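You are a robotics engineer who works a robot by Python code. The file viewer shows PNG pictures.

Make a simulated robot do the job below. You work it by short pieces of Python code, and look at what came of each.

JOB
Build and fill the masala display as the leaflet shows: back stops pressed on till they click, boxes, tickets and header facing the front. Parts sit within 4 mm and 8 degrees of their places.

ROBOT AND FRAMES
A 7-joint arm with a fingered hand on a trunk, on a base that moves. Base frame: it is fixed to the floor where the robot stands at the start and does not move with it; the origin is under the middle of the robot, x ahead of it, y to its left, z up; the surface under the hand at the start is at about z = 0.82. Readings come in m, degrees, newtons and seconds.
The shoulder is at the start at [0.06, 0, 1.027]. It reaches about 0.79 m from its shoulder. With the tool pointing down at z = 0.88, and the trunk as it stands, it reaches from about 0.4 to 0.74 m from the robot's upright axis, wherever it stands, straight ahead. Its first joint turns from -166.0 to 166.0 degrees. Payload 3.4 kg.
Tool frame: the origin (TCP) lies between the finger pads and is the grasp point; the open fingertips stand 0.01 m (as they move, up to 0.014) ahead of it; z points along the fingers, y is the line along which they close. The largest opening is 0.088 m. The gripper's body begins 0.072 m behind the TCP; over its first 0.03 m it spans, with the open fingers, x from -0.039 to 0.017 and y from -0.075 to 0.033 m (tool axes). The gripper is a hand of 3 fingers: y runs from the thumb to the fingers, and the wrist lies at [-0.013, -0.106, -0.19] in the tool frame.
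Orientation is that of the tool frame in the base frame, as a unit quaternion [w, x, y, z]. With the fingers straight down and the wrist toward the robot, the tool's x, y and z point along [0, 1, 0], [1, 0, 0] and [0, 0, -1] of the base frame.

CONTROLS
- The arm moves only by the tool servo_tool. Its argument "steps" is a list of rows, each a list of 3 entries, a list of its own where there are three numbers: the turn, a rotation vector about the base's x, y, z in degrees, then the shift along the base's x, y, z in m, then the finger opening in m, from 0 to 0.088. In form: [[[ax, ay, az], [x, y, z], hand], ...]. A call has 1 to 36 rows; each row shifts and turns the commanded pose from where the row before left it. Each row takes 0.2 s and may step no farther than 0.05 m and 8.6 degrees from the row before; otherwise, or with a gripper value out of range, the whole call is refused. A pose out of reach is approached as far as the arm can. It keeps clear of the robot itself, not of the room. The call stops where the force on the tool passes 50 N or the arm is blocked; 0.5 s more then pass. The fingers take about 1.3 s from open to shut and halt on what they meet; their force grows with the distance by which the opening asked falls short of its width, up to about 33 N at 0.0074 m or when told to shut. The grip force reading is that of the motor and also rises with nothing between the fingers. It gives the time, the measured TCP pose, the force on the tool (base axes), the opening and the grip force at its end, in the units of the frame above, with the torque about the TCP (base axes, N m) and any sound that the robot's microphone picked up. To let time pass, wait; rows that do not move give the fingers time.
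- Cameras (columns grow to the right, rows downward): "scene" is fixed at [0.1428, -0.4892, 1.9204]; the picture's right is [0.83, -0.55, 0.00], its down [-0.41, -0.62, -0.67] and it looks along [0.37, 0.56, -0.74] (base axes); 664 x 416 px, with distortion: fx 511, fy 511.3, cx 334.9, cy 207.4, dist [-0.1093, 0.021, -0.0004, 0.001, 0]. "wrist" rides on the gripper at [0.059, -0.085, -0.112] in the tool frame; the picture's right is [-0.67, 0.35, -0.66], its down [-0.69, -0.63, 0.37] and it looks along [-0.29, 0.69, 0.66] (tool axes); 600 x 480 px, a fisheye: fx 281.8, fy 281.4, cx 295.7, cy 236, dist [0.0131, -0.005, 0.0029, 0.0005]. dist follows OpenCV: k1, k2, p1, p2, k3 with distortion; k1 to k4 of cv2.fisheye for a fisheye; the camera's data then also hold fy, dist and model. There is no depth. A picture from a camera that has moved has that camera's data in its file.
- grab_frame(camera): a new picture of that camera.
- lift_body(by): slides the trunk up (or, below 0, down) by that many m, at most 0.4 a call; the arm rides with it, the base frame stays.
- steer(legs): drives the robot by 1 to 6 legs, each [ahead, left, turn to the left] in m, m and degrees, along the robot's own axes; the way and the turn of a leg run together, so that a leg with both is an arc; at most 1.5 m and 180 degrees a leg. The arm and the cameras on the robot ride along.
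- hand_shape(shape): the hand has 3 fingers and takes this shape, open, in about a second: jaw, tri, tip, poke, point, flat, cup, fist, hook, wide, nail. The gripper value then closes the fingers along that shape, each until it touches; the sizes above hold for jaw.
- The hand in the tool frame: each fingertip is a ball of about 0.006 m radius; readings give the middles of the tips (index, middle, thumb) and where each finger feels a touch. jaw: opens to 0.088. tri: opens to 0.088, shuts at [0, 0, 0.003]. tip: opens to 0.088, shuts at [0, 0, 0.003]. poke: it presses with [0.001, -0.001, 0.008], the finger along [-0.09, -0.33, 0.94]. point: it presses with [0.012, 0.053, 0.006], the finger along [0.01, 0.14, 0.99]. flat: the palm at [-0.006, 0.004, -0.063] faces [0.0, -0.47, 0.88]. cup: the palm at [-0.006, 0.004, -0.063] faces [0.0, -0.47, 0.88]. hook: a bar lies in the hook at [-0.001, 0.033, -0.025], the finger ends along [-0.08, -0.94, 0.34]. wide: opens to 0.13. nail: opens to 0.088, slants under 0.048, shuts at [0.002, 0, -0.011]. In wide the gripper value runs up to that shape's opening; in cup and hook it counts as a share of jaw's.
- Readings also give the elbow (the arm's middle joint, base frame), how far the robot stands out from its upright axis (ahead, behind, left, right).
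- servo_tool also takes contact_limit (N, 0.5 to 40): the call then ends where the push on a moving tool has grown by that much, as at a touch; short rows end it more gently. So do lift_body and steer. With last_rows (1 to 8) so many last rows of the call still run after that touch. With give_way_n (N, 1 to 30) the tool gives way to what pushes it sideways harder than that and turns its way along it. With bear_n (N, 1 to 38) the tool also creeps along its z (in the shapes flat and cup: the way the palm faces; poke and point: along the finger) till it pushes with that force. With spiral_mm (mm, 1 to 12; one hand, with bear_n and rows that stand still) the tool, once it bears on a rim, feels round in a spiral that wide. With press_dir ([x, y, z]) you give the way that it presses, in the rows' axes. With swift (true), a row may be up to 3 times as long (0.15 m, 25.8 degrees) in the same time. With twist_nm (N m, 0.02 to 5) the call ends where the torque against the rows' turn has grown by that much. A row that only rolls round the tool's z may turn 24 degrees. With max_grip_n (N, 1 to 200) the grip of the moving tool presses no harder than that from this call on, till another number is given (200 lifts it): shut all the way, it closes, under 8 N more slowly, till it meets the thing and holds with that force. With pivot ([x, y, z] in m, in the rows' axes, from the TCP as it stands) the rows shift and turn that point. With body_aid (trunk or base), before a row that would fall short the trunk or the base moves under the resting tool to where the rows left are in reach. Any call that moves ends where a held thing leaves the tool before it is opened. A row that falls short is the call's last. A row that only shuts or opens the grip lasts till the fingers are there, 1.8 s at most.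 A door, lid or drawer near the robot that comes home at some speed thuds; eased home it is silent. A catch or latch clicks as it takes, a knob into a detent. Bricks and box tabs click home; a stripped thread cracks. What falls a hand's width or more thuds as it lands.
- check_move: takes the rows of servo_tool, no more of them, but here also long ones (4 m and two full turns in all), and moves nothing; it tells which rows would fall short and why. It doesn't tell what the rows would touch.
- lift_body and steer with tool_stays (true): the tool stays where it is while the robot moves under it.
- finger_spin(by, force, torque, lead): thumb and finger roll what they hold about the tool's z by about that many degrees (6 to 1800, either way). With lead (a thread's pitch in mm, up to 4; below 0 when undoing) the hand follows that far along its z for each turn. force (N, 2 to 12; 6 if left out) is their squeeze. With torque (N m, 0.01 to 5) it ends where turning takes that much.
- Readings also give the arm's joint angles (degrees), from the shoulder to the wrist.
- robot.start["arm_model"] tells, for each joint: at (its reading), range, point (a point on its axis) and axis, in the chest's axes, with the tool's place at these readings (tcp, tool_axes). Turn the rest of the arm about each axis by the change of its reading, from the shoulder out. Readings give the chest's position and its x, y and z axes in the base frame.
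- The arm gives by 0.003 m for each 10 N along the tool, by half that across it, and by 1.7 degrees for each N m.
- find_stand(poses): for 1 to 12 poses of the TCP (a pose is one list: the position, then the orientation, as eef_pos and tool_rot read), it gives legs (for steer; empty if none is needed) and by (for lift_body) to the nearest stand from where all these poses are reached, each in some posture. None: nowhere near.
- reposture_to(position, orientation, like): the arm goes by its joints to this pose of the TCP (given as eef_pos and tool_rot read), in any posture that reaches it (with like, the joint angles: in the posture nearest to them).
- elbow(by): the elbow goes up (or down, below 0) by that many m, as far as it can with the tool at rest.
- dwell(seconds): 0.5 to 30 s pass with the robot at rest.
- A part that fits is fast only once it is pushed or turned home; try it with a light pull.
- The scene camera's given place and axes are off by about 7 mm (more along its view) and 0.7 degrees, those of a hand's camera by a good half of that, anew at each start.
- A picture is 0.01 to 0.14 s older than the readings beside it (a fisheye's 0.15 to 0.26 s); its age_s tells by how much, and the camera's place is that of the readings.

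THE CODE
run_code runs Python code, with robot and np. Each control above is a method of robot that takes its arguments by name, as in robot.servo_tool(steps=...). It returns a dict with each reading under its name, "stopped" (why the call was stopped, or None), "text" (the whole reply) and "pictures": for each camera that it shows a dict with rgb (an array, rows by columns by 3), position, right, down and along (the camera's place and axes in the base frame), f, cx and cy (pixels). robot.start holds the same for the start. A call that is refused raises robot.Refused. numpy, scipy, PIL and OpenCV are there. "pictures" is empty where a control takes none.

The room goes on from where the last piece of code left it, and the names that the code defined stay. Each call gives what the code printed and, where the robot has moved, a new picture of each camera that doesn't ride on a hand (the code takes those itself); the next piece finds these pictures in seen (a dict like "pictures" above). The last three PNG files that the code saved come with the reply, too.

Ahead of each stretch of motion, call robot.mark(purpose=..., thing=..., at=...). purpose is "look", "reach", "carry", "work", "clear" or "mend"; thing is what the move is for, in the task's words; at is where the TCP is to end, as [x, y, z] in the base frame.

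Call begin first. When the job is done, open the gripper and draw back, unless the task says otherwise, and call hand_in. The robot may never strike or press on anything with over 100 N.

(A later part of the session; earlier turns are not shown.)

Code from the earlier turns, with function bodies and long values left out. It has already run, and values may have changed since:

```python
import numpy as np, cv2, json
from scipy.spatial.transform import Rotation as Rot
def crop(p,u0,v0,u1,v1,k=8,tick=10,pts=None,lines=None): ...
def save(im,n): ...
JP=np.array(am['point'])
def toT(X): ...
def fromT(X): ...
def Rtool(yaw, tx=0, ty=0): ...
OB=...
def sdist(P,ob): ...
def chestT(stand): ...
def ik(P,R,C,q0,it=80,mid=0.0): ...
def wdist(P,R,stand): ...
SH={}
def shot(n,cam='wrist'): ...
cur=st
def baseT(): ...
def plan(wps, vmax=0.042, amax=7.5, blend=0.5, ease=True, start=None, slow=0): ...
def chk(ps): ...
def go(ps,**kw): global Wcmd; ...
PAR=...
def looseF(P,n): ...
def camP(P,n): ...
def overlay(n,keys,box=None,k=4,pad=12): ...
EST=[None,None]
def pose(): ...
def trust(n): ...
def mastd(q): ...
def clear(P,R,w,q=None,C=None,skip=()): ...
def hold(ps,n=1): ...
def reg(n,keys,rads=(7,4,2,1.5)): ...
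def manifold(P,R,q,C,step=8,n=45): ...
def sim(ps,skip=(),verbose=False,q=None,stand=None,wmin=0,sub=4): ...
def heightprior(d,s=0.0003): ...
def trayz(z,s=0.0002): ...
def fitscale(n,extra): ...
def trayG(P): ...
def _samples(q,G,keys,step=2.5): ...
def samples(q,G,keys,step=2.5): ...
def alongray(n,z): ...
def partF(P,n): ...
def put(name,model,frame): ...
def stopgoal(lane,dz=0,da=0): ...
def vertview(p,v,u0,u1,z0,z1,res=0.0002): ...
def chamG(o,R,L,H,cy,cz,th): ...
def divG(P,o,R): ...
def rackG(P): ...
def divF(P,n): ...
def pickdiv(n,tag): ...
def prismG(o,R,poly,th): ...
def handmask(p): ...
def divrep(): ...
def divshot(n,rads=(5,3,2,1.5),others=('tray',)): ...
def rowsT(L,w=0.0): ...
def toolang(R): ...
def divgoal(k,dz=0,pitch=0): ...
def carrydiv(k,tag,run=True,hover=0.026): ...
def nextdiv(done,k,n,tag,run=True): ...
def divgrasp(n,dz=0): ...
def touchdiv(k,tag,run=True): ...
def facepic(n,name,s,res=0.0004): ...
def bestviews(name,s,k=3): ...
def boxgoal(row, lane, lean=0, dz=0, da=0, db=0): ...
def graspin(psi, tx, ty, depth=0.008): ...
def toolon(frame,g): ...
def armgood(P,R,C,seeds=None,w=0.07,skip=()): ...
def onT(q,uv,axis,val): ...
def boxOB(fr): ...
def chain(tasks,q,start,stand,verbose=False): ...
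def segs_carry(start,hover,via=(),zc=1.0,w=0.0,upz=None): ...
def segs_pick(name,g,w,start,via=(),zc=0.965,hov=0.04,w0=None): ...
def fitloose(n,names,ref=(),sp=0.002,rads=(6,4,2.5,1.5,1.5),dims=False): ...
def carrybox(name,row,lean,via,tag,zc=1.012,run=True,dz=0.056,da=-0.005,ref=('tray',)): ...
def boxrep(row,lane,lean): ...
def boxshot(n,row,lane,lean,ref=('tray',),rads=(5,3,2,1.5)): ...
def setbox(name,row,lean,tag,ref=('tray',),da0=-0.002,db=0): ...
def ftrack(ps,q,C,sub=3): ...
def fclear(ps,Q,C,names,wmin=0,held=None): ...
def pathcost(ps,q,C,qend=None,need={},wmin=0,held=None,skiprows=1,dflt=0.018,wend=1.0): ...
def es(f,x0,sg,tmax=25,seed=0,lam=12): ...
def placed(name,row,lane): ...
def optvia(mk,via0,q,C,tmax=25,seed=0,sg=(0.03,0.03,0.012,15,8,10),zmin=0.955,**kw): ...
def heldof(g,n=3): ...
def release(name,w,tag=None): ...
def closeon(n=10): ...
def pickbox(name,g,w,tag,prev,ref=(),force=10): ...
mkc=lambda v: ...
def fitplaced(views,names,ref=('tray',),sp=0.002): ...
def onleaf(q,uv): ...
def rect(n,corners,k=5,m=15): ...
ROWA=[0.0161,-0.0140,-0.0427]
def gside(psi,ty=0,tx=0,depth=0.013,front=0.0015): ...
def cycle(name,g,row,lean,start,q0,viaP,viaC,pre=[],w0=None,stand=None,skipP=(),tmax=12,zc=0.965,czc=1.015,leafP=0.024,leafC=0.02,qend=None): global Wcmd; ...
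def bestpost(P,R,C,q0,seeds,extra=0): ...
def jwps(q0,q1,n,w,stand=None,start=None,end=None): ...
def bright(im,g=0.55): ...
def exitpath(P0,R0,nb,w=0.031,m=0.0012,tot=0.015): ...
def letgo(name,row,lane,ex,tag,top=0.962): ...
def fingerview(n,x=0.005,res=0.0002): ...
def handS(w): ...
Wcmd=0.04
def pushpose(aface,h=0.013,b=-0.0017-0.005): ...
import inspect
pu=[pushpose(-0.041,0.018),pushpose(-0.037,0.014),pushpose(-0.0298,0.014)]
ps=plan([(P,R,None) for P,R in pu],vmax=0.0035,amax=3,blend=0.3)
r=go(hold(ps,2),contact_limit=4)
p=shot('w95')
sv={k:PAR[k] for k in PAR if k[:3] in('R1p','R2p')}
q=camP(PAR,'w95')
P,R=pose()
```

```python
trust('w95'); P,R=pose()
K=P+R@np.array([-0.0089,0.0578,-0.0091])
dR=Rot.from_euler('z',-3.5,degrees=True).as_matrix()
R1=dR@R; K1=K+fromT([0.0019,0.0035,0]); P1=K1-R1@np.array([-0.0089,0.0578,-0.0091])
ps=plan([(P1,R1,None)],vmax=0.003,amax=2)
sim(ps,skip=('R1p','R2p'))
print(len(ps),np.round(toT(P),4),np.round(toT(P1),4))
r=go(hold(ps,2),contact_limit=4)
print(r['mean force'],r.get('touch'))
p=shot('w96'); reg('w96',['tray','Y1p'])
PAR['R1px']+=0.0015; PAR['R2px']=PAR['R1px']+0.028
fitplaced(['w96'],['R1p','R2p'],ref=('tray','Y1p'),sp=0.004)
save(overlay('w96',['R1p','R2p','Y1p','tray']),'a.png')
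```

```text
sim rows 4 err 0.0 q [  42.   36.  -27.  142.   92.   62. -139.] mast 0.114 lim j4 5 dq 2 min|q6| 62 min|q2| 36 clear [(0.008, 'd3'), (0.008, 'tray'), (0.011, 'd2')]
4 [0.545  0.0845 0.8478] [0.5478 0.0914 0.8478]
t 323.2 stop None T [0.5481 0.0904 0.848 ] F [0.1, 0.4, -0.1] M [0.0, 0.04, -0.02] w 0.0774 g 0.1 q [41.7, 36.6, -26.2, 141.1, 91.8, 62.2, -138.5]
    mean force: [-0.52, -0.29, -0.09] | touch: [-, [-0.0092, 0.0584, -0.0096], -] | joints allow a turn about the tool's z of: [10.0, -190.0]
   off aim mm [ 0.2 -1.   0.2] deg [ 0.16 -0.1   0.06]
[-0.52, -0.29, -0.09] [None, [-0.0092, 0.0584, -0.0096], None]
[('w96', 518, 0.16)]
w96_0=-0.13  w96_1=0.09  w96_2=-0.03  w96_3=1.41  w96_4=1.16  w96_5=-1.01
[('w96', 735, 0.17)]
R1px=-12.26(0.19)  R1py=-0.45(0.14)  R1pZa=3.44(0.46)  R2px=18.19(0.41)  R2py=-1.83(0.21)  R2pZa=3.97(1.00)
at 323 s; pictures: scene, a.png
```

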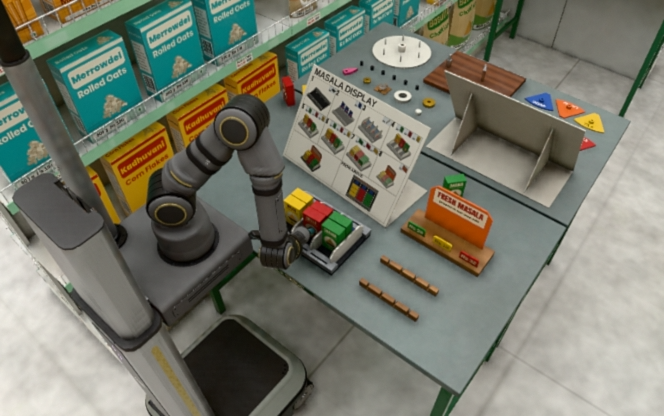

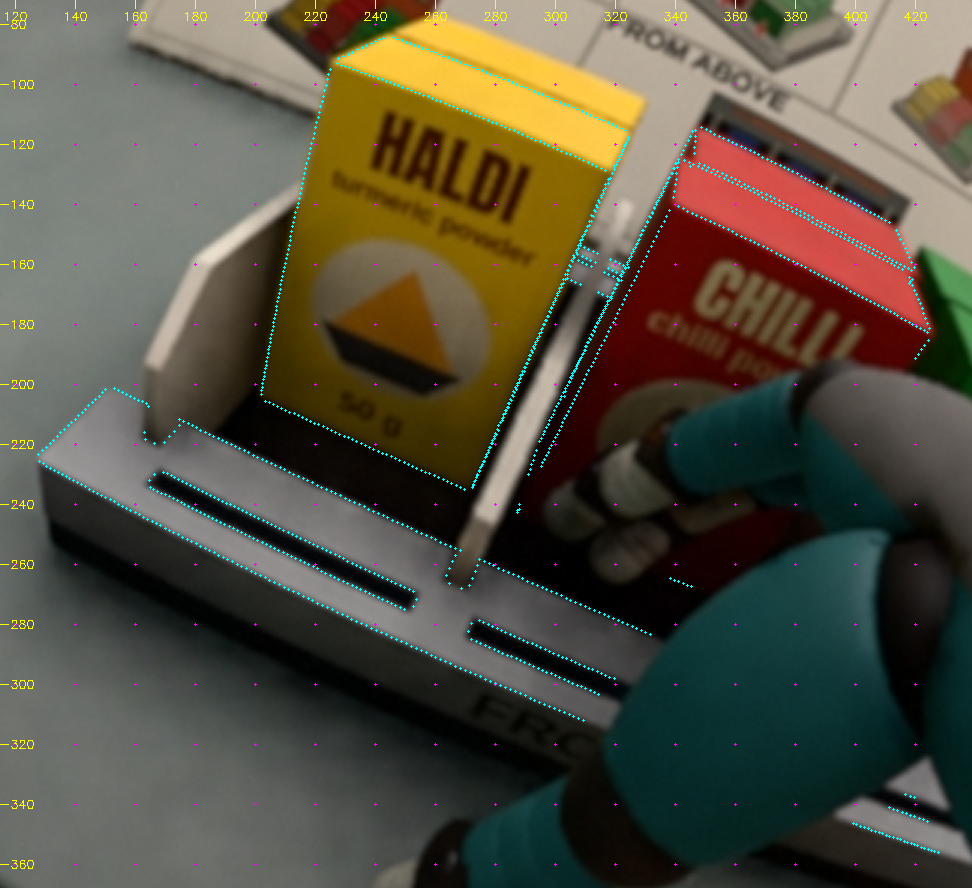

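```python
PAR['R2px']=0.0160; OB['R2p']=boxOB(partF(PAR,'R2p'))
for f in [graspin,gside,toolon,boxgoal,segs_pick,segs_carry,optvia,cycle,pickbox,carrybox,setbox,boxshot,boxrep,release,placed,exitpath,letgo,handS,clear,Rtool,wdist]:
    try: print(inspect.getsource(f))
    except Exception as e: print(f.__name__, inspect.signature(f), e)
```

```text
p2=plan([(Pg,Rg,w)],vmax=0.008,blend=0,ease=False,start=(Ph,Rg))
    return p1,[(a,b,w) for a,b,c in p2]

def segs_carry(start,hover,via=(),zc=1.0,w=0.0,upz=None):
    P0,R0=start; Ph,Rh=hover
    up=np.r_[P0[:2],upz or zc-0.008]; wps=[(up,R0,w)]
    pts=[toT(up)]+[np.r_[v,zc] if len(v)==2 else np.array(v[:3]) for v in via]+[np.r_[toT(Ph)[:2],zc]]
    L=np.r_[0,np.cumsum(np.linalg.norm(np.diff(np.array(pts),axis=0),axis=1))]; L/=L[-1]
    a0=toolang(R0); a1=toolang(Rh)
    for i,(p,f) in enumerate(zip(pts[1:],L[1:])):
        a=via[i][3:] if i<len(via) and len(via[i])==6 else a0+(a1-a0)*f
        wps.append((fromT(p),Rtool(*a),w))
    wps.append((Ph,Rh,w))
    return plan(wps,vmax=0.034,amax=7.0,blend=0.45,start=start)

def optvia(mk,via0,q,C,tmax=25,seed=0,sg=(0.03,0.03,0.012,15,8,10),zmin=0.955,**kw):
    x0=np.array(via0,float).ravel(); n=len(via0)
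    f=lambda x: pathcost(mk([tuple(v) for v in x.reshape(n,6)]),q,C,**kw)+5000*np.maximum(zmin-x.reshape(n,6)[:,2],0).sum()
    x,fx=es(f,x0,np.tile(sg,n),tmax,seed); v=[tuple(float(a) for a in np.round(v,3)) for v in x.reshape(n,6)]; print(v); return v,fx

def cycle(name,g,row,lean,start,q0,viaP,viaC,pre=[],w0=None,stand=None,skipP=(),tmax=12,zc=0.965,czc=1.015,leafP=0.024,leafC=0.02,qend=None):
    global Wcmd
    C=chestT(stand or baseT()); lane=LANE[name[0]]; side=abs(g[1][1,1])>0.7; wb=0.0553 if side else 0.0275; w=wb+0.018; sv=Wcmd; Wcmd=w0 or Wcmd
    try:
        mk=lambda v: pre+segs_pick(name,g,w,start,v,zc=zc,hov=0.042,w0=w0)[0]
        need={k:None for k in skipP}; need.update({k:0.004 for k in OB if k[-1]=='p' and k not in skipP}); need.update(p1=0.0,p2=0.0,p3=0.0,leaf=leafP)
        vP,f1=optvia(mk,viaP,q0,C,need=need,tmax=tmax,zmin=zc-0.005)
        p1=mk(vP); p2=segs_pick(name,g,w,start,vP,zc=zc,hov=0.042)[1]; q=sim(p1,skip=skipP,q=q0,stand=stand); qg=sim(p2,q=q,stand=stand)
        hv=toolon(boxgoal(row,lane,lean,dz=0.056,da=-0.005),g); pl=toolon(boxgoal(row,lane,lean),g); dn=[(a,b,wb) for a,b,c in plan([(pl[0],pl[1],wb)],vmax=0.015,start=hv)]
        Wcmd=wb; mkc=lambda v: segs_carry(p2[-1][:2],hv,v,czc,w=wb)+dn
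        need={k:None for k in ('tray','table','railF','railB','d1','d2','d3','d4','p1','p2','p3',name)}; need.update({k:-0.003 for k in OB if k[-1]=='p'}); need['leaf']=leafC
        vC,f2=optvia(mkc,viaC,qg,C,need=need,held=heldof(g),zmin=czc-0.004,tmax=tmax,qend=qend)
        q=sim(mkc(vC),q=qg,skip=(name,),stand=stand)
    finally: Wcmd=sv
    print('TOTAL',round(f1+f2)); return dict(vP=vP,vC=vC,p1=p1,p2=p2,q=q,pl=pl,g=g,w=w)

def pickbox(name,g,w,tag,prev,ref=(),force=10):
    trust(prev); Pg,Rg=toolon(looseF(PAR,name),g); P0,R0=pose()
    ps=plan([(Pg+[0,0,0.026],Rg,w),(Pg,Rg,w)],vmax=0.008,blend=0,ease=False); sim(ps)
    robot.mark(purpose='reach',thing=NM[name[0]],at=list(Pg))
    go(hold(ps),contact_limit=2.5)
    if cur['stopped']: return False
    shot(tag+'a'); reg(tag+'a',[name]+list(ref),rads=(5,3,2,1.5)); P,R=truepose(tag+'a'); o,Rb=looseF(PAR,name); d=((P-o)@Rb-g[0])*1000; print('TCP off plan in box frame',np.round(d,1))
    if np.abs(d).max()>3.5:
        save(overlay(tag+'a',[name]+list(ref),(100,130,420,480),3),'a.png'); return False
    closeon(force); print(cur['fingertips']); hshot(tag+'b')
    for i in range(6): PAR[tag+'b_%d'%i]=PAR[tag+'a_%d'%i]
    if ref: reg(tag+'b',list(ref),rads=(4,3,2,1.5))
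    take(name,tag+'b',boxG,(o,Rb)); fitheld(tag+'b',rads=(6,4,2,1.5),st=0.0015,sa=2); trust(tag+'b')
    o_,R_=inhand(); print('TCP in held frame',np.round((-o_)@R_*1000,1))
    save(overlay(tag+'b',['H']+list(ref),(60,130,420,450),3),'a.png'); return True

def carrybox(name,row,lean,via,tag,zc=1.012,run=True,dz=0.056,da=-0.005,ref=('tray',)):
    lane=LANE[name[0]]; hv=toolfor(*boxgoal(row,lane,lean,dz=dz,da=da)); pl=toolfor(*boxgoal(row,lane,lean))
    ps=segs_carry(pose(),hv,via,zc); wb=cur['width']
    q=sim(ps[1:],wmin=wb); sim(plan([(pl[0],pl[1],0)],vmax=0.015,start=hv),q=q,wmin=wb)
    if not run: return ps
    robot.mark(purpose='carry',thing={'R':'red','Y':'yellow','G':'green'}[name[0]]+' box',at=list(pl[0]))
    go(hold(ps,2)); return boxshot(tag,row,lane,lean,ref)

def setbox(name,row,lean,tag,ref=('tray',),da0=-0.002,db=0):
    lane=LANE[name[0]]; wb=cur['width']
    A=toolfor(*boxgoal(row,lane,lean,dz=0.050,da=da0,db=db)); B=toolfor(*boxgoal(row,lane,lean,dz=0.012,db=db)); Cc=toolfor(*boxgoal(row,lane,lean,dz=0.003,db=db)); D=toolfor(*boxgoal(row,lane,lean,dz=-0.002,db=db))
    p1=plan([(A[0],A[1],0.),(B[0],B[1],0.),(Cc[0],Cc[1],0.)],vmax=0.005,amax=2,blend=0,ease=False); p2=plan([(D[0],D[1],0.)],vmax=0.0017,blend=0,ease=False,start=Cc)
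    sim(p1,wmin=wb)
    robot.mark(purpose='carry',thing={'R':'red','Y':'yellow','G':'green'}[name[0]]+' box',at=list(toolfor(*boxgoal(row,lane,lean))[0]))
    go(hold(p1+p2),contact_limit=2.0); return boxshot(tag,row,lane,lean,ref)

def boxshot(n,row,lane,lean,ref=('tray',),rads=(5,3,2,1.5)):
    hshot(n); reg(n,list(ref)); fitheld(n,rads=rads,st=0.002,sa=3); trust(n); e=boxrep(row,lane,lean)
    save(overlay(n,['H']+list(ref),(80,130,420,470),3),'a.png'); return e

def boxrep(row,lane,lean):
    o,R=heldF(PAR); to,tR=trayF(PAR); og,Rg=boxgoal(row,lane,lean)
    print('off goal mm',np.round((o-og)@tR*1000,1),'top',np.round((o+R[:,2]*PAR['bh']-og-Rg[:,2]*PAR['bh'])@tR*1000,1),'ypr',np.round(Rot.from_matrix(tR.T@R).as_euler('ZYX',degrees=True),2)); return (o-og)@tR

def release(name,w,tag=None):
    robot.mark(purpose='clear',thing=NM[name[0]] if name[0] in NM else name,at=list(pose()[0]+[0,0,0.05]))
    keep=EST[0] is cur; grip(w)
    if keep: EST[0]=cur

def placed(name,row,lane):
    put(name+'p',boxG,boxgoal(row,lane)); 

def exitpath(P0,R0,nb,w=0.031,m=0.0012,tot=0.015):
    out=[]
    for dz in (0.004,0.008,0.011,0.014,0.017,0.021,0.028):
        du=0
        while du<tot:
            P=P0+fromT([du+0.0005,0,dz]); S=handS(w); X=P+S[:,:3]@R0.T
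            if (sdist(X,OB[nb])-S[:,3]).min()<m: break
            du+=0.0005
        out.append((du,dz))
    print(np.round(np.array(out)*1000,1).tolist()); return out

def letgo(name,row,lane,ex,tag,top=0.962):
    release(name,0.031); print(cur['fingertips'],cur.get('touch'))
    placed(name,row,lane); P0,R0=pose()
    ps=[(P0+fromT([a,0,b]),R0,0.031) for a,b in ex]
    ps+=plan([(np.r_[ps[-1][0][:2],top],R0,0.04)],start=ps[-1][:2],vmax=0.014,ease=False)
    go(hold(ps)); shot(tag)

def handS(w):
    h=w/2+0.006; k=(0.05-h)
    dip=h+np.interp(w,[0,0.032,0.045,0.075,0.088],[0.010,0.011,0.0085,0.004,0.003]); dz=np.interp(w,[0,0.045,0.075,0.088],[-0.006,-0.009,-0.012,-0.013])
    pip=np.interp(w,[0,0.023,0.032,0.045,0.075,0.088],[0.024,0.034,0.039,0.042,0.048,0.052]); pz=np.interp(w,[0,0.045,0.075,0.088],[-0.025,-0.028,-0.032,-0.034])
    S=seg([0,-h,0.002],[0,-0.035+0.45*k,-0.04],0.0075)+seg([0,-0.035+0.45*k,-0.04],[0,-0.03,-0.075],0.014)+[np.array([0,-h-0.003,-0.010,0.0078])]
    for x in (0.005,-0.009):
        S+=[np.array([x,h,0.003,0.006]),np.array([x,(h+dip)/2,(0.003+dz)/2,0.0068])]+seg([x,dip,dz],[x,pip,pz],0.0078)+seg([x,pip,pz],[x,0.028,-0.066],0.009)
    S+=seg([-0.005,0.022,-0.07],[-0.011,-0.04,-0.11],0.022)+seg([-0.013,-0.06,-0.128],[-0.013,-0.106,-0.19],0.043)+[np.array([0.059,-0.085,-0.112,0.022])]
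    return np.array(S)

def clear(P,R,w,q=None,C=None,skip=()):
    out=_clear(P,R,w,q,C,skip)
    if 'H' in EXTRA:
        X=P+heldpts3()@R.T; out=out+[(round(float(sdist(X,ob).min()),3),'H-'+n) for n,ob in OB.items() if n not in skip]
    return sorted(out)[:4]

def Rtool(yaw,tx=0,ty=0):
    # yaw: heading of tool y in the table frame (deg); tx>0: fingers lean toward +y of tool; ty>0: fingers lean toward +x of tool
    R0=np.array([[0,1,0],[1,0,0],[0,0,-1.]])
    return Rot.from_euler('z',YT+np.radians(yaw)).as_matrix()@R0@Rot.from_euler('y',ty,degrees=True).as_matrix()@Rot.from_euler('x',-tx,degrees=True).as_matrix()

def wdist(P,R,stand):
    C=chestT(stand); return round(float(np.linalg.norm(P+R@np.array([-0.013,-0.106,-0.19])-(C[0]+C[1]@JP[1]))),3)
at 323 s; pictures: none, as the robot has not moved
```

```python
def tipsbox(g,w=0.0275):
    h=w/2+0.006
    T=np.array([[0.005,h,0.003],[-0.009,h,0.003],[0,-h,0.002]])
    X=g[0]+T@g[1].T
    return np.round((PAR['bh']-X[:,2])*1000,1)
def relclear(g,lean,nb,lane=0,w=0.031,da=0):
    fr=boxgoal(2,lane,lean,da=da); P,R=toolon(fr,g); S=handS(w); X=P+S[:,:3]@R.T
    return round(float((sdist(X,OB[nb])-S[:,3]).min())*1000,1)
print('ROWA',ROWA)
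for lean in (10,13,16):
    need=27.5*np.cos(np.radians(lean))+16.5*np.tan(np.radians(lean))
    amin=-59.7+16.5*np.tan(np.radians(lean))+13.75
    print('lean',lean,'need',round(need,1),'final centre >=',round(amin,1))
    for tx in (0,5,10):
        for ty in (0,12,24):
            for depth in (0.008,0.010):
                g=graspin(0,tx,ty,depth)
                da=(amin+0.5)/1000-ROWA[2]
                print('  tx',tx,'ty',ty,'d',depth,'tips',tipsbox(g),'clear held',relclear(g,lean,'R1p',w=0.0275,da=da),'open',relclear(g,lean,'R1p',w=0.032,da=da))
```

```text
ROWA [0.0161, -0.014, -0.0427]
lean 10 need 30.0 final centre >= -43.0
  tx 0 ty 0 d 0.008 tips [8.5 8.5 7.5] clear held -1.2 open -2.8
  tx 0 ty 0 d 0.01 tips [10.5 10.5  9.5] clear held -2.1 open -4.2
  tx 0 ty 12 d 0.008 tips [7.  9.9 7.1] clear held -1.0 open -3.1
  tx 0 ty 12 d 0.01 tips [ 9.  11.9  9.1] clear held -2.8 open -3.7
  tx 0 ty 24 d 0.008 tips [ 5.6 11.3  6.7] clear held -2.9 open -3.6
  tx 0 ty 24 d 0.01 tips [ 7.6 13.3  8.7] clear held -4.9 open -4.3
  tx 5 ty 0 d 0.008 tips [6.7 6.7 9.2] clear held 0.6 open -0.5
  tx 5 ty 0 d 0.01 tips [ 8.7  8.7 11.2] clear held -0.7 open -2.2
  tx 5 ty 12 d 0.008 tips [5.3 8.2 8.7] clear held 0.4 open -1.2
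  tx 5 ty 12 d 0.01 tips [ 7.3 10.2 10.7] clear held -0.5 open -2.4
  tx 5 ty 24 d 0.008 tips [4.  9.7 8.3] clear held -0.4 open -2.3
  tx 5 ty 24 d 0.01 tips [ 6.  11.7 10.3] clear held -2.2 open -3.0
  tx 10 ty 0 d 0.008 tips [ 5.   5.  10.9] clear held 2.7 open 2.0
  tx 10 ty 0 d 0.01 tips [ 7.   7.  12.9] clear held 1.2 open 0.2
  tx 10 ty 12 d 0.008 tips [ 3.6  6.5 10.4] clear held 2.2 open 1.1
  tx 10 ty 12 d 0.01 tips [ 5.6  8.5 12.4] clear held 1.1 open -0.4
  tx 10 ty 24 d 0.008 tips [2.4 8.1 9.8] clear held 1.2 open -0.3
  tx 10 ty 24 d 0.01 tips [ 4.4 10.1 11.8] clear held 0.4 open -1.5
lean 13 need 30.6 final centre >= -42.1
  tx 0 ty 0 d 0.008 tips [8.5 8.5 7.5] clear held 2.6 open 0.9
  tx 0 ty 0 d 0.01 tips [10.5 10.5  9.5] clear held 1.2 open -0.3
  tx 0 ty 12 d 0.008 tips [7.  9.9 7.1] clear held 2.0 open 0.7
  tx 0 ty 12 d 0.01 tips [ 9.  11.9  9.1] clear held 0.2 open -0.2
  tx 0 ty 24 d 0.008 tips [ 5.6 11.3  6.7] clear held 0.2 open -0.3
  tx 0 ty 24 d 0.01 tips [ 7.6 13.3  8.7] clear held -1.6 open -2.2
  tx 5 ty 0 d 0.008 tips [6.7 6.7 9.2] clear held 4.4 open 3.1
  tx 5 ty 0 d 0.01 tips [ 8.7  8.7 11.2] clear held 3.2 open 1.6
  tx 5 ty 12 d 0.008 tips [5.3 8.2 8.7] clear held 4.2 open 2.6
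  tx 5 ty 12 d 0.01 tips [ 7.3 10.2 10.7] clear held 3.0 open 1.4
  tx 5 ty 24 d 0.008 tips [4.  9.7 8.3] clear held 2.8 open 1.5
  tx 5 ty 24 d 0.01 tips [ 6.  11.7 10.3] clear held 1.1 open 0.6
  tx 10 ty 0 d 0.008 tips [ 5.   5.  10.9] clear held 6.4 open 5.5
  tx 10 ty 0 d 0.01 tips [ 7.   7.  12.9] clear held 5.0 open 3.8
  tx 10 ty 12 d 0.008 tips [ 3.6  6.5 10.4] clear held 6.1 open 4.9
  tx 10 ty 12 d 0.01 tips [ 5.6  8.5 12.4] clear held 4.9 open 3.4
  tx 10 ty 24 d 0.008 tips [2.4 8.1 9.8] clear held 5.0 open 3.5
  tx 10 ty 24 d 0.01 tips [ 4.4 10.1 11.8] clear held 3.8 open 2.3
lean 16 need 31.2 final centre >= -41.2
  tx 0 ty 0 d 0.008 tips [8.5 8.5 7.5] clear held 6.3 open 4.7
  tx 0 ty 0 d 0.01 tips [10.5 10.5  9.5] clear held 4.5 open 3.5
  tx 0 ty 12 d 0.008 tips [7.  9.9 7.1] clear held 5.4 open 4.5
  tx 0 ty 12 d 0.01 tips [ 9.  11.9  9.1] clear held 3.7 open 2.8
  tx 0 ty 24 d 0.008 tips [ 5.6 11.3  6.7] clear held 3.7 open 2.8
  tx 0 ty 24 d 0.01 tips [ 7.6 13.3  8.7] clear held 2.1 open 1.0
  tx 5 ty 0 d 0.008 tips [6.7 6.7 9.2] clear held 8.2 open 6.8
  tx 5 ty 0 d 0.01 tips [ 8.7  8.7 11.2] clear held 7.0 open 5.4
  tx 5 ty 12 d 0.008 tips [5.3 8.2 8.7] clear held 8.1 open 6.5
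  tx 5 ty 12 d 0.01 tips [ 7.3 10.2 10.7] clear held 6.5 open 5.2
  tx 5 ty 24 d 0.008 tips [4.  9.7 8.3] clear held 6.4 open 5.4
  tx 5 ty 24 d 0.01 tips [ 6.  11.7 10.3] clear held 4.7 open 3.9
  tx 10 ty 0 d 0.008 tips [ 5.   5.  10.9] clear held 10.2 open 9.1
  tx 10 ty 0 d 0.01 tips [ 7.   7.  12.9] clear held 8.8 open 7.6
  tx 10 ty 12 d 0.008 tips [ 3.6  6.5 10.4] clear held 9.9 open 8.6
  tx 10 ty 12 d 0.01 tips [ 5.6  8.5 12.4] clear held 8.7 open 7.3
  tx 10 ty 24 d 0.008 tips [2.4 8.1 9.8] clear held 8.8 open 7.3
  tx 10 ty 24 d 0.01 tips [ 4.4 10.1 11.8] clear held 7.4 open 6.1
at 323 s; pictures: none, as the robot has not moved
```

```python
trust('w96')
print(baseT(), np.round(toT(chestT(baseT())[0]+chestT(baseT())[1]@JP[1]),3))
S0=baseT(); S1=(0.345,0.255,S0[2],S0[3])
gY=gside(90,-21)
Pg,Rg=toolon(looseF(PAR,'Y3'),gY); print(np.round(toT(Pg),3),toolang(Rg),wdist(Pg,Rg,S1))
pl=toolon(boxgoal(2,1,0),gY); print(np.round(toT(pl[0]),3),toolang(pl[1]),wdist(*pl,S1),wdist(*pl,S0))
hv=toolon(boxgoal(2,1,0,dz=0.056),gY); print(wdist(*hv,S1),wdist(*hv,S0))
print(clear(*pl,0.0553+0.006))
for k in ('d1','d2','railF','shelf','leaf'): print(k,np.round(toT(OB[k][0]),3),np.round(OB[k][2],3))
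```

```text
(np.float64(0.2849377047461566), np.float64(0.23575562435282876), -0.05000000000000071, 1.1106) [0.344 0.234 1.111]
[1.02  0.456 0.894] [ 43.7967  -0.     -21.    ] 0.53
[0.583 0.142 0.904] [ 90.0167   0.     -21.    ] 0.251 0.271
0.252 0.272
[(0.008, 'Y1p'), (0.011, 'R1p'), (0.028, 'd4')]
d1 [ 0.63  -0.023  0.85 ] [0.002 0.067 0.017]
d2 [0.63  0.043 0.849] [0.002 0.067 0.017]
railF [0.558 0.076 0.834] [0.013 0.115 0.014]
shelf [1.   0.88 1.  ] [1.  0.2 1. ]
leaf [0.856 0.146 0.954] [0.21  0.152 0.003]
at 323 s; pictures: none, as the robot has not moved
```

```python
S1=(0.345,0.258,S0[2],S0[3]); dS=fromT([S1[0]-S0[0],S1[1]-S0[1],0])
q0=np.array(cur['joint angles']); P0,R0=pose(); print(np.round(toT(P0),4),toolang(R0),wdist(P0,R0,S0))
wY=0.0553+0.018
# pose before the base move: hover + up 3cm, 2cm short, minus base shift
Ph=Pg+[0,0,0.042]
Pa=Ph+fromT([-0.02,0.012,0.035])-dS; Ra=Rg
ex=[(P0+fromT([-0.004,0,0.003]),R0,None),(P0+fromT([-0.006,0,0.03]),R0,None),(P0+fromT([-0.004,0,0.075]),R0,None)]
def mk1(v):
    wps=ex+[(fromT(x[:3]),Rtool(*x[3:]),wY) for x in v]+[(Pa,Ra,wY)]
    return plan(wps,vmax=0.034,amax=7.5,blend=0.35,start=(P0,R0))
need={'R1p':None,'railF':None,'tray':None,'d2':0.006,'d3':0.006,'table':None,'Y1p':0.01,'G1p':0.01,'R2p':0.01,'Y2p':0.01,'leaf':0.03}
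v1,f1=optvia(mk1,[(0.60,0.13,0.965,5,5,15),(0.72,0.30,0.975,25,0,0),(0.82,0.42,0.975,40,0,-15)],q0,chestT(S0),need=need,tmax=30,zmin=0.955)
qa=sim(mk1(v1),skip=('R1p',),verbose=True)
```

```text
[0.5479 0.0911 0.8483] [-3.5939  4.7703 24.0379] 0.256
es 276 310 -> 241 s 0.41
[(0.642, 0.122, 0.962, 12.281, 0.653, 30.324), (0.749, 0.31, 0.959, 43.201, -14.894, 18.894), (0.844, 0.404, 0.974, 49.237, -13.353, -1.39)]
[0.544 0.091 0.865] [  41.   31.  -29.  144.   88.   62. -136.] 0.0002 [(0.008, 'd3'), (0.016, 'railF')]
[0.543 0.091 0.897] [  39.   22.  -32.  146.   81.   60. -128.] 0.0 [(0.022, 'Y1p'), (0.024, 'G1p')]
[0.552 0.094 0.924] [  35.   14.  -34.  145.   74.   58. -119.] 0.0 [(0.017, 'Y1p'), (0.03, 'R2p')]
[0.58  0.102 0.937] [  31.   14.  -31.  141.   71.   59. -111.] 0.0 [(0.012, 'R2p'), (0.018, 'Y1p')]
[0.609 0.112 0.949] [  28.   16.  -28.  135.   68.   61. -103.] 0.0 [(0.022, 'R2p'), (0.022, 'Y2p')]
[0.637 0.123 0.96 ] [ 24.  18. -25. 128.  65.  63. -97.] 0.0 [(0.035, 'Y1p'), (0.036, 'Y2p')]
[0.656 0.147 0.962] [ 20.  18. -23. 126.  63.  61. -94.] 0.0002 [(0.037, 'Y1p'), (0.041, 'Y2p')]
[0.673 0.176 0.961] [ 15.  18. -20. 124.  61.  58. -90.] 0.0002 [(0.038, 'Y1p'), (0.038, 'Y2p')]
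[0.689 0.205 0.961] [ 10.  19. -17. 121.  58.  56. -86.] 0.0 [(0.041, 'Y2p'), (0.046, 'Y1p')]
[0.705 0.233 0.96 ] [  5.  20. -15. 117.  54.  54. -81.] 0.0 [(0.055, 'Y2p'), (0.066, 'Y1p')]
[0.722 0.262 0.96 ] [  1.  23. -13. 111.  50.  54. -76.] 0.0 [(0.079, 'Y2p'), (0.079, 'leaf')]
[0.738 0.291 0.959] [ -4.  27. -12. 105.  45.  55. -71.] 0.0 [(0.068, 'leaf'), (0.106, 'Y2p')]
[0.757 0.317 0.96 ] [ -8.  30. -11.  98.  42.  55. -67.] 0.0 [(0.055, 'leaf'), (0.119, 'table')]
[0.78  0.341 0.964] [-12.  31. -11.  94.  39.  52. -63.] 0.0 [(0.04, 'leaf'), (0.123, 'table')]
[0.803 0.364 0.968] [-17.  34. -12.  89.  36.  49. -59.] 0.0 [(0.036, 'leaf'), (0.127, 'table')]
[0.827 0.387 0.971] [-21.  37. -13.  83.  32.  47. -55.] 0.0 [(0.05, 'leaf'), (0.132, 'table')]
[0.852 0.407 0.974] [-25.  40. -14.  78.  30.  44. -52.] 0.0 [(0.048, 'leaf'), (0.116, 'Y3')]
[0.881 0.42  0.973] [-27.  43. -15.  75.  29.  37. -51.] 0.0 [(0.035, 'leaf'), (0.091, 'Y3')]
[0.911 0.433 0.972] [-29.  46. -17.  71.  27.  31. -49.] 0.0 [(0.04, 'leaf'), (0.073, 'Y3')]
[0.931 0.442 0.971] [-31.  49. -19.  68.  27.  26. -47.] 0.0002 [(0.051, 'leaf'), (0.067, 'Y3')]
[0.94  0.446 0.971] [-32.  50. -19.  67.  26.  24. -46.] 0.0001 [(0.056, 'leaf'), (0.066, 'Y3')]
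sim rows 21 err 0.0002 q [-32.  50. -19.  67.  26.  24. -46.] mast 0.114 lim j4 1 dq 10 min|q6| 24 min|q2| 14 clear [(0.008, 'd3'), (0.012, 'R2p'), (0.016, 'railF'), (0.017, 'Y1p')]
at 323 s; pictures: none, as the robot has not moved
```

```python
ex=[(P0+fromT([-0.004,-0.001,0.003]),R0,None),(P0+fromT([-0.004,-0.004,0.03]),Rtool(-2,4,28),None),(P0+fromT([0.002,-0.002,0.082]),Rtool(2,3,31),None)]
v1,f1=optvia(mk1,[(0.642,0.122,0.968,12,0,30)]+v1[1:],q0,chestT(S0),need=need,tmax=20,zmin=0.96)
qa=sim(mk1(v1),skip=('R1p',))
cy=cycle('Y3',gY,2,0,(Pa+dS,Ra),qa,[(1.0,0.465,0.975,44,0,-21)],[(0.90,0.45,1.0,50,0,-15),(0.78,0.36,1.0,60,5,-10),(0.68,0.18,1.01,80,10,-12)],w0=wY,stand=S1,tmax=40,zc=0.965,czc=1.0)
```

```text
es 180 210 -> 203 s 0.14
[(0.645, 0.123, 0.967, 21.316, 2.849, 31.46), (0.739, 0.301, 0.96, 39.638, -15.223, 26.514), (0.837, 0.396, 0.97, 47.486, -11.107, 2.302)]
sim rows 21 err 0.0002 q [-33.  51. -21.  67.  29.  24. -48.] mast 0.114 lim j4 6 dq 11 min|q6| 24 min|q2| 20 clear [(0.01, 'd3'), (0.015, 'R2p'), (0.016, 'railF'), (0.017, 'Y1p')]
es 252 16 -> 16 s 0.03
[(0.997, 0.467, 0.964, 42.147, 1.63, -23.132)]
sim rows 2 err 0.0002 q [-29.  57. -19.  61.  31.  23. -51.] mast 0.114 lim j4 59 dq 4 min|q6| 23 min|q2| 53 clear [(0.024, 'Y3'), (0.03, 'leaf'), (0.038, 'R3')]
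sim rows 6 err 0.0 q [-27.  62. -16.  60.  32.  19. -53.] mast 0.114 lim j2 56 dq 1 min|q6| 19 min|q2| 58 clear [(0.003, 'Y3'), (0.019, 'leaf'), (0.021, 'R3')]
es 240 536 -> 490 s 0.18
[(0.965, 0.486, 1.012, 54.246, 1.865, -11.382), (0.783, 0.333, 1.0, 81.854, 13.106, 8.596), (0.65, 0.221, 0.998, 96.607, 13.482, -16.161)]
sim rows 29 err 0.0008 q [ -57.  -28. -117.  142.   12.   49. -165.] mast 0.114 lim j7 1 dq 30 min|q6| 19 min|q2| 0 clear [(0.006, 'Y1p'), (0.012, 'R1p'), (0.024, 'leaf'), (0.026, 'R3')]
TOTAL 506
at 323 s; pictures: none, as the robot has not moved
```

```python
def showman(P,R,stand,seed):
    C=chestT(stand); q,e=ik(P,R,C,seed); print('err',round(e,4),'wd',wdist(P,R,stand))
    for m in manifold(P,R,q,C,step=12,n=30): print('   ',np.round(m),mastd(m),clear(P,R,0.06,m,C,skip=('Y1p','R1p'))[:1])
for st in (S1,S0):
    showman(*pl,st,[-40,20,-20,140,20,50,-150])
```

```text
err 0.0002 wd 0.254
    [ 116.   24.   56.  142.   19.   50. -171.] 0.114 [(0.028, 'd4')]
    [ 122.   28.   62.  142.   13.   49. -166.] 0.114 [(0.028, 'd4')]
    [ 127.   33.   67.  142.    7.   48. -160.] 0.114 [(0.028, 'd4')]
    [ 130.   38.   70.  142.   -0.   48. -153.] 0.114 [(0.028, 'd4')]
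    [ 133.   43.   73.  142.   -8.   48. -147.] 0.114 [(0.028, 'd4')]
    [ 135.   49.   75.  142.  -15.   49. -140.] 0.114 [(0.028, 'd4')]
    [ 137.   55.   77.  142.  -22.   51. -133.] 0.114 [(0.028, 'd4')]
    [ 138.   61.   79.  142.  -30.   53. -127.] 0.114 [(0.028, 'd4')]
    [ 140.   68.   81.  142.  -36.   57. -121.] 0.114 [(0.028, 'd4')]
    [ 141.   75.   82.  142.  -43.   61. -115.] 0.114 [(0.028, 'd4')]
    [ 142.   82.   83.  142.  -49.   65. -110.] 0.114 [(0.028, 'd4')]
    [ 143.   90.   84.  142.  -55.   71. -106.] 0.114 [(0.028, 'd4')]
    [ 143.   98.   86.  142.  -60.   77. -102.] 0.114 [(0.028, 'd4')]
    [144. 106.  87. 142. -65.  83. -98.] 0.114 [(0.028, 'd4')]
    [144. 114.  88. 142. -69.  90. -95.] 0.114 [(0.028, 'd4')]
err 0.0001 wd 0.271
    [  90.   22.   44.  138.   33.   47. -171.] 0.114 [(0.028, 'd4')]
    [  97.   25.   51.  138.   28.   45. -167.] 0.114 [(0.028, 'd4')]
    [ 103.   28.   57.  138.   23.   44. -162.] 0.114 [(0.028, 'd4')]
    [ 107.   32.   62.  138.   16.   42. -157.] 0.114 [(0.028, 'd4')]
    [ 111.   36.   66.  138.    9.   41. -150.] 0.114 [(0.028, 'd4')]
    [ 114.   41.   69.  138.    1.   41. -144.] 0.114 [(0.028, 'd4')]
    [ 117.   46.   72.  138.   -6.   41. -137.] 0.114 [(0.028, 'd4')]
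    [ 119.   51.   74.  138.  -14.   42. -130.] 0.114 [(0.028, 'd4')]
    [ 121.   56.   76.  138.  -22.   44. -123.] 0.114 [(0.028, 'd4')]
    [ 122.   62.   78.  138.  -30.   46. -117.] 0.114 [(0.028, 'd4')]
    [ 123.   68.   80.  138.  -37.   49. -111.] 0.114 [(0.028, 'd4')]
    [ 124.   75.   82.  138.  -44.   53. -105.] 0.114 [(0.028, 'd4')]
    [ 125.   82.   83.  138.  -51.   57. -100.] 0.114 [(0.028, 'd4')]
    [126.  89.  85. 138. -57.  62. -95.] 0.114 [(0.028, 'd4')]
    [127.  97.  86. 138. -63.  68. -92.] 0.114 [(0.028, 'd4')]
    [127. 105.  87. 138. -68.  75. -89.] 0.114 [(0.028, 'd4')]
    [128. 113.  89. 138. -73.  81. -86.] 0.114 [(0.028, 'd4')]
at 323 s; pictures: none, as the robot has not moved
```

```python
for n,p in SH.items():
    r=p.get('r')
    if r and n[0]=='w' and int(''.join(c for c in n if c.isdigit()) or 0)>=58:
        Rm=Rot.from_quat(np.roll(r['tool_rot'],-1)).as_matrix()
        print(n,r['time_s'],np.round(toT(r['eef_pos']),3),np.round(toolang(Rm)),r['width'],np.round(r['joint angles']),np.round(toT([*r['robot x, y, heading'][:2],0])[:2],3))
```

```text
w58 175.9 [ 0.62  -0.137  0.9  ] [-88.   3.  -0.] 0.0323 [ -5.  49. -58. 115.  45.  11.  13.] [0.285 0.236]
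w59a 178.2 [ 0.621 -0.137  0.856] [-88.   3.   0.] 0.0323 [  1.  53. -49. 113.  48.   4.  13.] [0.285 0.236]
w59b 180.2 [ 0.621 -0.137  0.856] [-88.   3.   0.] 0.001 [  1.  53. -49. 113.  48.   4.  13.] [0.285 0.236]
w60 186.0 [0.629 0.17  0.891] [-89.   4.   0.] 0.0003 [-86.  74. -78. 136.  49.  43.  62.] [0.285 0.236]
w61 188.2 [0.629 0.173 0.879] [-95.   5.  -1.] 0.0003 [-83.  78. -76. 131.  48.  50.  70.] [0.285 0.236]
w62 190.2 [0.629 0.173 0.879] [-92.   4.  -1.] 0.0002 [-84.  76. -76. 133.  48.  46.  66.] [0.285 0.236]
w63 192.4 [0.628 0.169 0.878] [-94.   5.  -1.] 0.0006 [-83.  77. -76. 133.  49.  47.  68.] [0.285 0.236]
w64 193.8 [0.628 0.172 0.876] [-90.   1.  -1.] 0.0001 [-81.  72. -75. 135.  51.  43.  61.] [0.285 0.236]
w65 195.8 [0.627 0.17  0.873] [-92.   4.  -1.] 0.0003 [-83.  75. -74. 134.  50.  45.  66.] [0.285 0.236]
w66 198.4 [0.63  0.173 0.862] [-92.   2.  -6.] 0.0017 [-78.  75. -73. 129.  48.  48.  64.] [0.285 0.236]
w67 204.3 [0.94  0.483 0.935] [ 3. -0. -0.] 0.0742 [-47.  70. -52.  52.  46.  39.   6.] [0.285 0.236]
w68a 206.9 [0.941 0.48  0.894] [3. 0. 0.] 0.0742 [-46.  74. -50.  51.  47.  35.   6.] [0.285 0.236]
w68b 208.3 [0.941 0.48  0.894] [3. 0. 0.] 0.0587 [-46.  74. -50.  52.  47.  35.   6.] [0.285 0.236]
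w68c 209.0 [0.941 0.48  0.894] [3. 0. 0.] 0.0519 [-46.  74. -50.  52.  47.  35.   6.] [0.285 0.236]
w69 214.6 [0.643 0.076 0.961] [-89.   1.  -1.] 0.0511 [-67.  58. -89. 132.  36.  38.  47.] [0.285 0.236]
w70 217.9 [0.647 0.074 0.904] [-91.  -0.   0.] 0.0502 [-59.  60. -77. 131.  42.  32.  50.] [0.285 0.236]
w71 219.1 [0.648 0.074 0.904] [-91.  -0.   0.] 0.068 [-59.  60. -76. 131.  42.  31.  50.] [0.285 0.236]
w72 223.9 [0.863 0.474 0.94 ] [28. -3. 24.] 0.0462 [-25.  50. -18.  76.  68.  44. -51.] [0.285 0.236]
w73a 226.5 [0.858 0.472 0.899] [29. -3. 24.] 0.0462 [-23.  54. -14.  77.  72.  40. -58.] [0.285 0.236]
w73b 228.1 [0.858 0.472 0.898] [29. -3. 24.] 0.0243 [-23.  54. -14.  77.  72.  40. -58.] [0.285 0.236]
w74 232.9 [0.63  0.143 0.966] [ 3.  6. 23.] 0.0224 [   3.    5.  -44.  144.   78.   50. -104.] [0.285 0.236]
w75 236.3 [0.635 0.145 0.912] [ 5.  7. 24.] 0.022 [   6.   25.  -40.  142.   96.   61. -121.] [0.285 0.236]
w76 242.7 [0.758 0.495 0.941] [66. -0. 12.] 0.0457 [-31.  38. -16.  93.  64.  50. -86.] [0.285 0.236]
w77a 244.9 [0.756 0.493 0.9  ] [66.  0. 12.] 0.0457 [-30.  43. -15.  94.  70.  47. -93.] [0.285 0.236]
w77b 246.5 [0.756 0.493 0.9  ] [66.  0. 12.] 0.0235 [-30.  43. -15.  94.  70.  47. -93.] [0.285 0.236]
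w78 252.0 [0.633 0.013 0.967] [ 1.  6. 12.] 0.0209 [  12.   21.  -50.  126.   78.   59. -111.] [0.285 0.236]
w79 255.5 [0.639 0.011 0.913] [ 3.  7. 11.] 0.0224 [  18.   33.  -43.  125.   89.   62. -123.] [0.285 0.236]
w80 262.2 [0.554 0.44  0.936] [-21.   0. -13.] 0.0755 [-50.  13.  15. 132. 129. -58. -61.] [0.285 0.236]
w81a 264.3 [0.556 0.438 0.892] [-22.  -0. -13.] 0.0764 [-51.  22.  14. 132. 123. -54. -53.] [0.285 0.236]
w81b 266.8 [0.557 0.438 0.893] [-22.  -0. -13.] 0.0504 [-51.  22.  14. 132. 123. -54. -52.] [0.285 0.236]
w82 271.2 [0.612 0.01  0.96 ] [-90.   0. -13.] 0.0513 [ -6.  15. -29. 125. 135. -48. -84.] [0.285 0.236]
w83 274.6 [0.616 0.007 0.904] [-90.  -1. -12.] 0.0513 [ -4.  26. -28. 125. 134. -38. -77.] [0.285 0.236]
w84 281.5 [0.598 0.549 0.936] [24. -0.  0.] 0.0721 [-49.  14.   9. 130. 100. -21. -74.] [0.285 0.236]
w85a 283.6 [0.6   0.55  0.896] [24. -0.  0.] 0.0721 [-50.  22.   7. 129.  79. -21. -53.] [0.285 0.236]
w85b 285.0 [0.6   0.55  0.896] [24. -0.  0.] 0.0516 [-50.  22.   7. 129.  79. -21. -53.] [0.285 0.236]
w86 292.4 [0.608 0.142 0.963] [91.  1. -0.] 0.0502 [  18.   17.  -19.  120.   36.   74. -148.] [0.285 0.236]
w87 295.8 [0.613 0.143 0.906] [91.  0. -1.] 0.0502 [  20.   26.  -16.  120.   40.   66. -155.] [0.285 0.236]
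w88 296.6 [0.616 0.142 0.906] [91.  0. -1.] 0.0506 [  20.   27.  -16.  119.   40.   67. -154.] [0.285 0.236]
w89 300.2 [0.637 0.31  0.942] [87.  5. 20.] 0.0453 [   3.   26.   -5.  116.   46.   70. -116.] [0.285 0.236]
w90a 302.5 [0.634 0.312 0.895] [87.  4. 20.] 0.0452 [   2.   34.   -6.  115.   48.   66. -122.] [0.285 0.236]
w90b 304.3 [0.634 0.312 0.895] [87.  4. 20.] 0.0232 [   2.   34.   -6.  115.   48.   66. -122.] [0.285 0.236]
w91 309.0 [0.596 0.078 0.961] [ 3. 15. 20.] 0.0211 [  32.   12.  -33.  142.   81.   62. -123.] [0.285 0.236]
w92 312.4 [0.6   0.078 0.91 ] [ 3. 17. 20.] 0.0224 [  35.   27.  -29.  141.   94.   66. -137.] [0.285 0.236]
w93 316.8 [0.614 0.077 0.961] [ 3. 17. 20.] 0.0377 [  32.   14.  -31.  141.   87.   62. -124.] [0.285 0.236]
w94 319.6 [0.531 0.085 0.861] [ 0.  6. 24.] 0.0781 [  43.   35.  -30.  140.   84.   65. -138.] [0.285 0.236]
w95 321.8 [0.543 0.084 0.848] [ 0.  5. 24.] 0.0771 [  42.   38.  -27.  138.   87.   64. -138.] [0.285 0.236]
w96 323.2 [0.548 0.09  0.848] [-3.  5. 24.] 0.0774 [  42.   37.  -26.  141.   92.   62. -138.] [0.285 0.236]
at 323 s; pictures: none, as the robot has not moved
```

```python
ps=mk1(v1)
print(chk(ps) if True else '')
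robot.mark(purpose='reach',thing='yellow box (front row)',at=[float(x) for x in Pg])
r=go(hold(ps,1))
p=shot('w97'); save(cv2.resize(p['rgb'],None,fx=2,fy=2,interpolation=cv2.INTER_CUBIC),'a.png')
```

```text
check: every row is in reach
fingertips at the last pose, as now bent (base frame): [[0.777, 0.751, 0.965], [0.788, 0.745, 0.971], [0.738, 0.671, 0.968]]
every row is in reach
fingertips at the last pose, as now bent (base frame): [[0.777, 0.751, 0.965], [0.788, 0.745, 0.971], [0.738, 0.671, 0.968]]
t 328.7 stop None T [0.9401 0.4465 0.9701] F [0.3, -0.1, -0.2] M [-0.01, 0.04, -0.03] w 0.0743 g 0.0 q [-31.7, 50.7, -19.7, 66.7, 28.3, 24.0, -48.1]
    joints allow a turn about the tool's z of: [90.0, -40.0]
   off aim mm [ 0.   0.7 -0.8] deg [0.1  0.02 0.08]
at 329 s; pictures: scene, a.png
```

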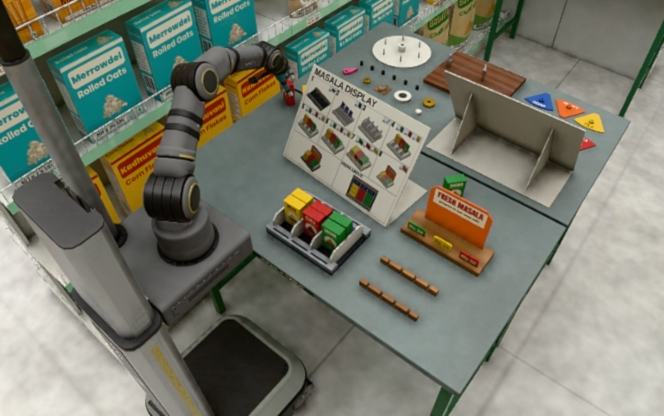

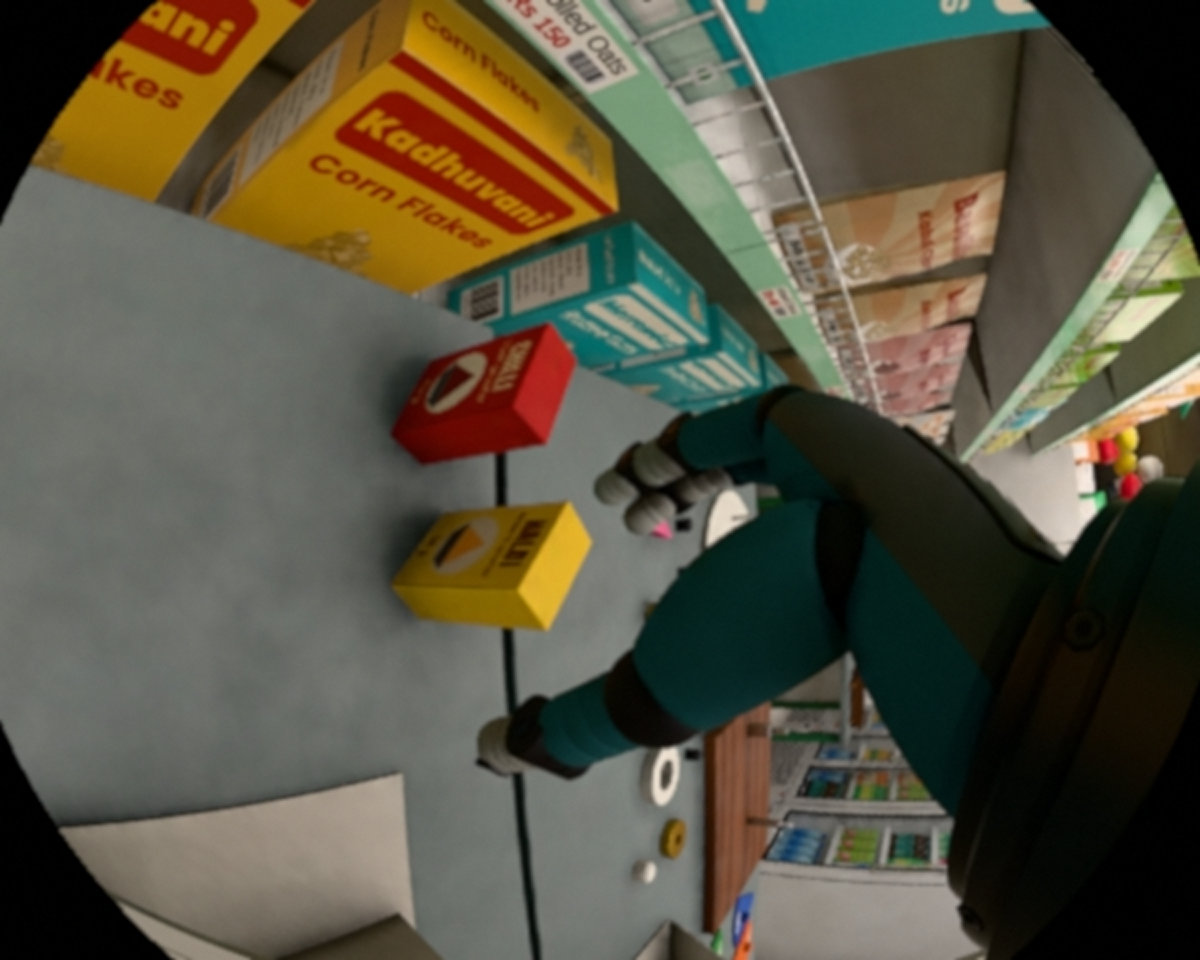

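```python
print({k:round(v,4) for k,v in PAR.items() if k[:2] in('Y3','R3')})
EST[0]=None
fitloose('w97',['Y3','R3'],[])
save(overlay('w97',['Y3','R3']),'a.png')
sc=shot('s97','scene'); save(crop(sc,255,175,385,285,8,10),'b.png')
```

```text
{'R3u': np.float64(1.0206), 'R3v': np.float64(0.5372), 'R3a': np.float64(-0.546), 'Y3u': np.float64(1.0227), 'Y3v': np.float64(0.4526), 'Y3a': np.float64(-0.8064)}
[('w97', 277, 0.26)]
Y3u=1023.54(0.63)  Y3v=451.72(0.52)  Y3a=-46.04(0.30)  R3u=1020.98(0.65)  R3v=536.72(0.55)  R3a=-31.91(0.41)
w97_0=-0.06  w97_1=0.02  w97_2=0.01  w97_3=-0.10  w97_4=0.06  w97_5=0.25
at 329 s; pictures: a.png, b.png
```

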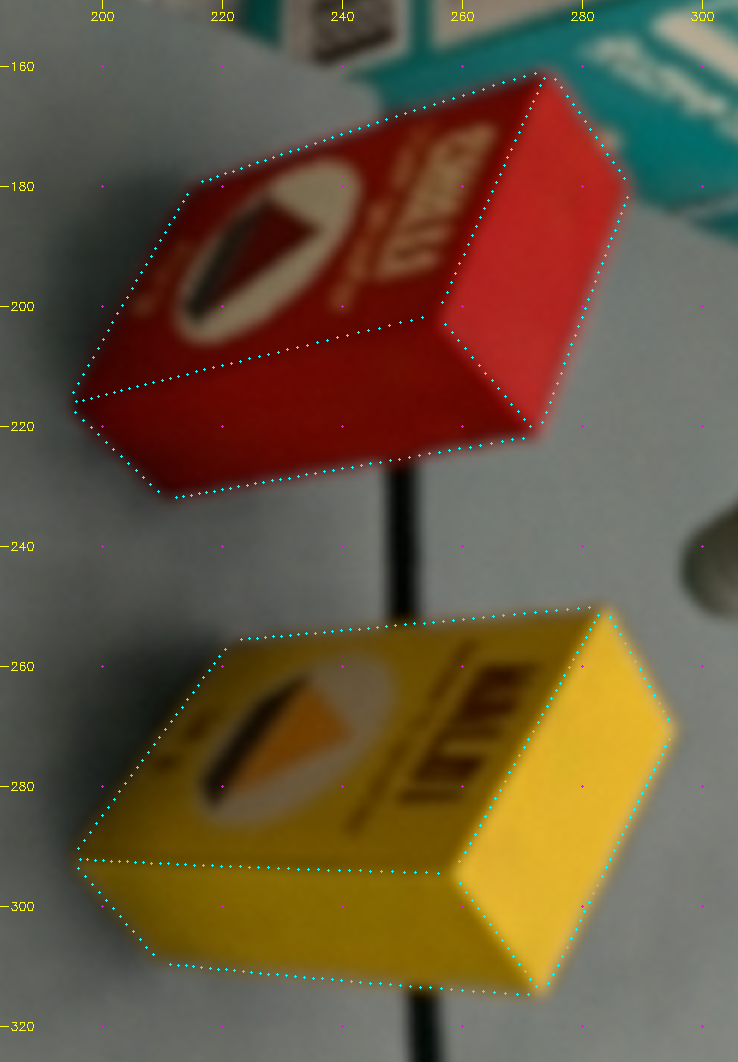

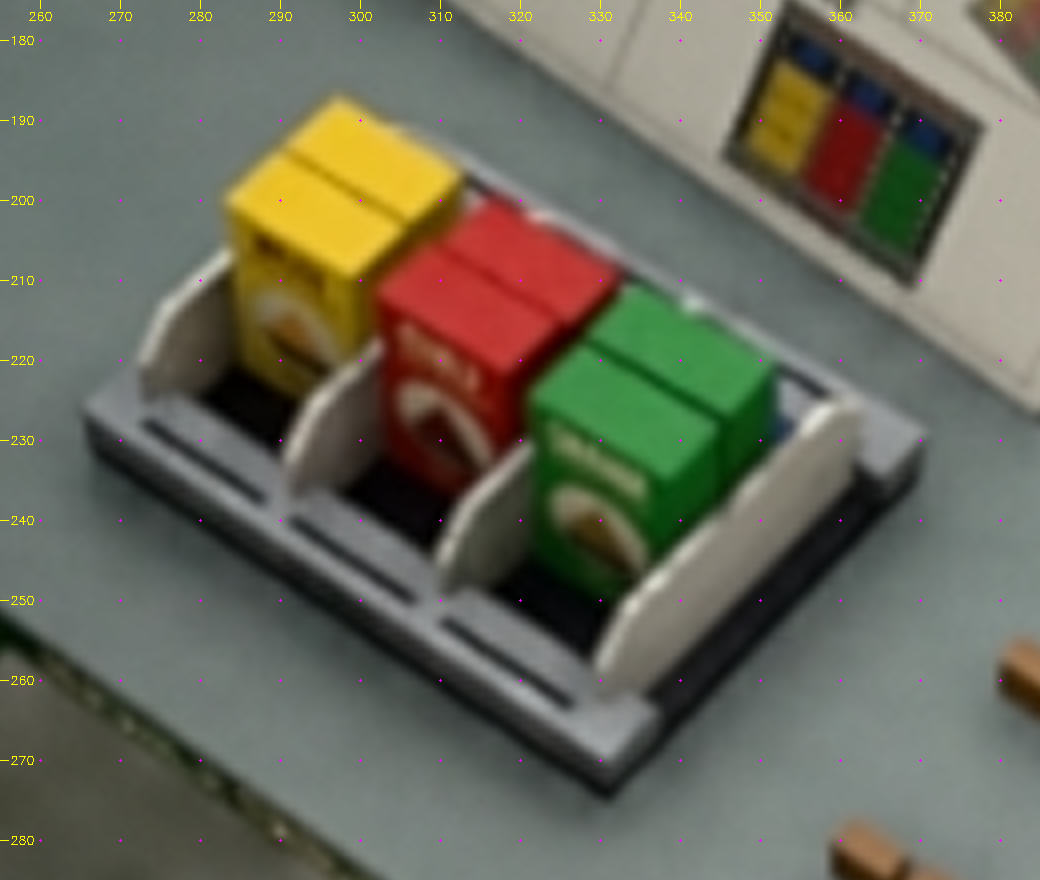

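```python
print(cur['time_s'],np.round(toT(cur['eef_pos']),4),np.round(baseT(),4),cur['joint angles'],Wcmd)
p=robot.grab_frame(camera='wrist'); print(p.get('time_s'),p.get('eef_pos'),p['text'][:300])
```

```text
328.7 [0.9401 0.4465 0.9701] [ 0.2849  0.2358 -0.05    1.1113] [-31.7, 50.7, -19.7, 66.7, 28.3, 24.0, -48.1] 0.0733
None None taken
at 329 s; pictures: none, as the robot has not moved
```

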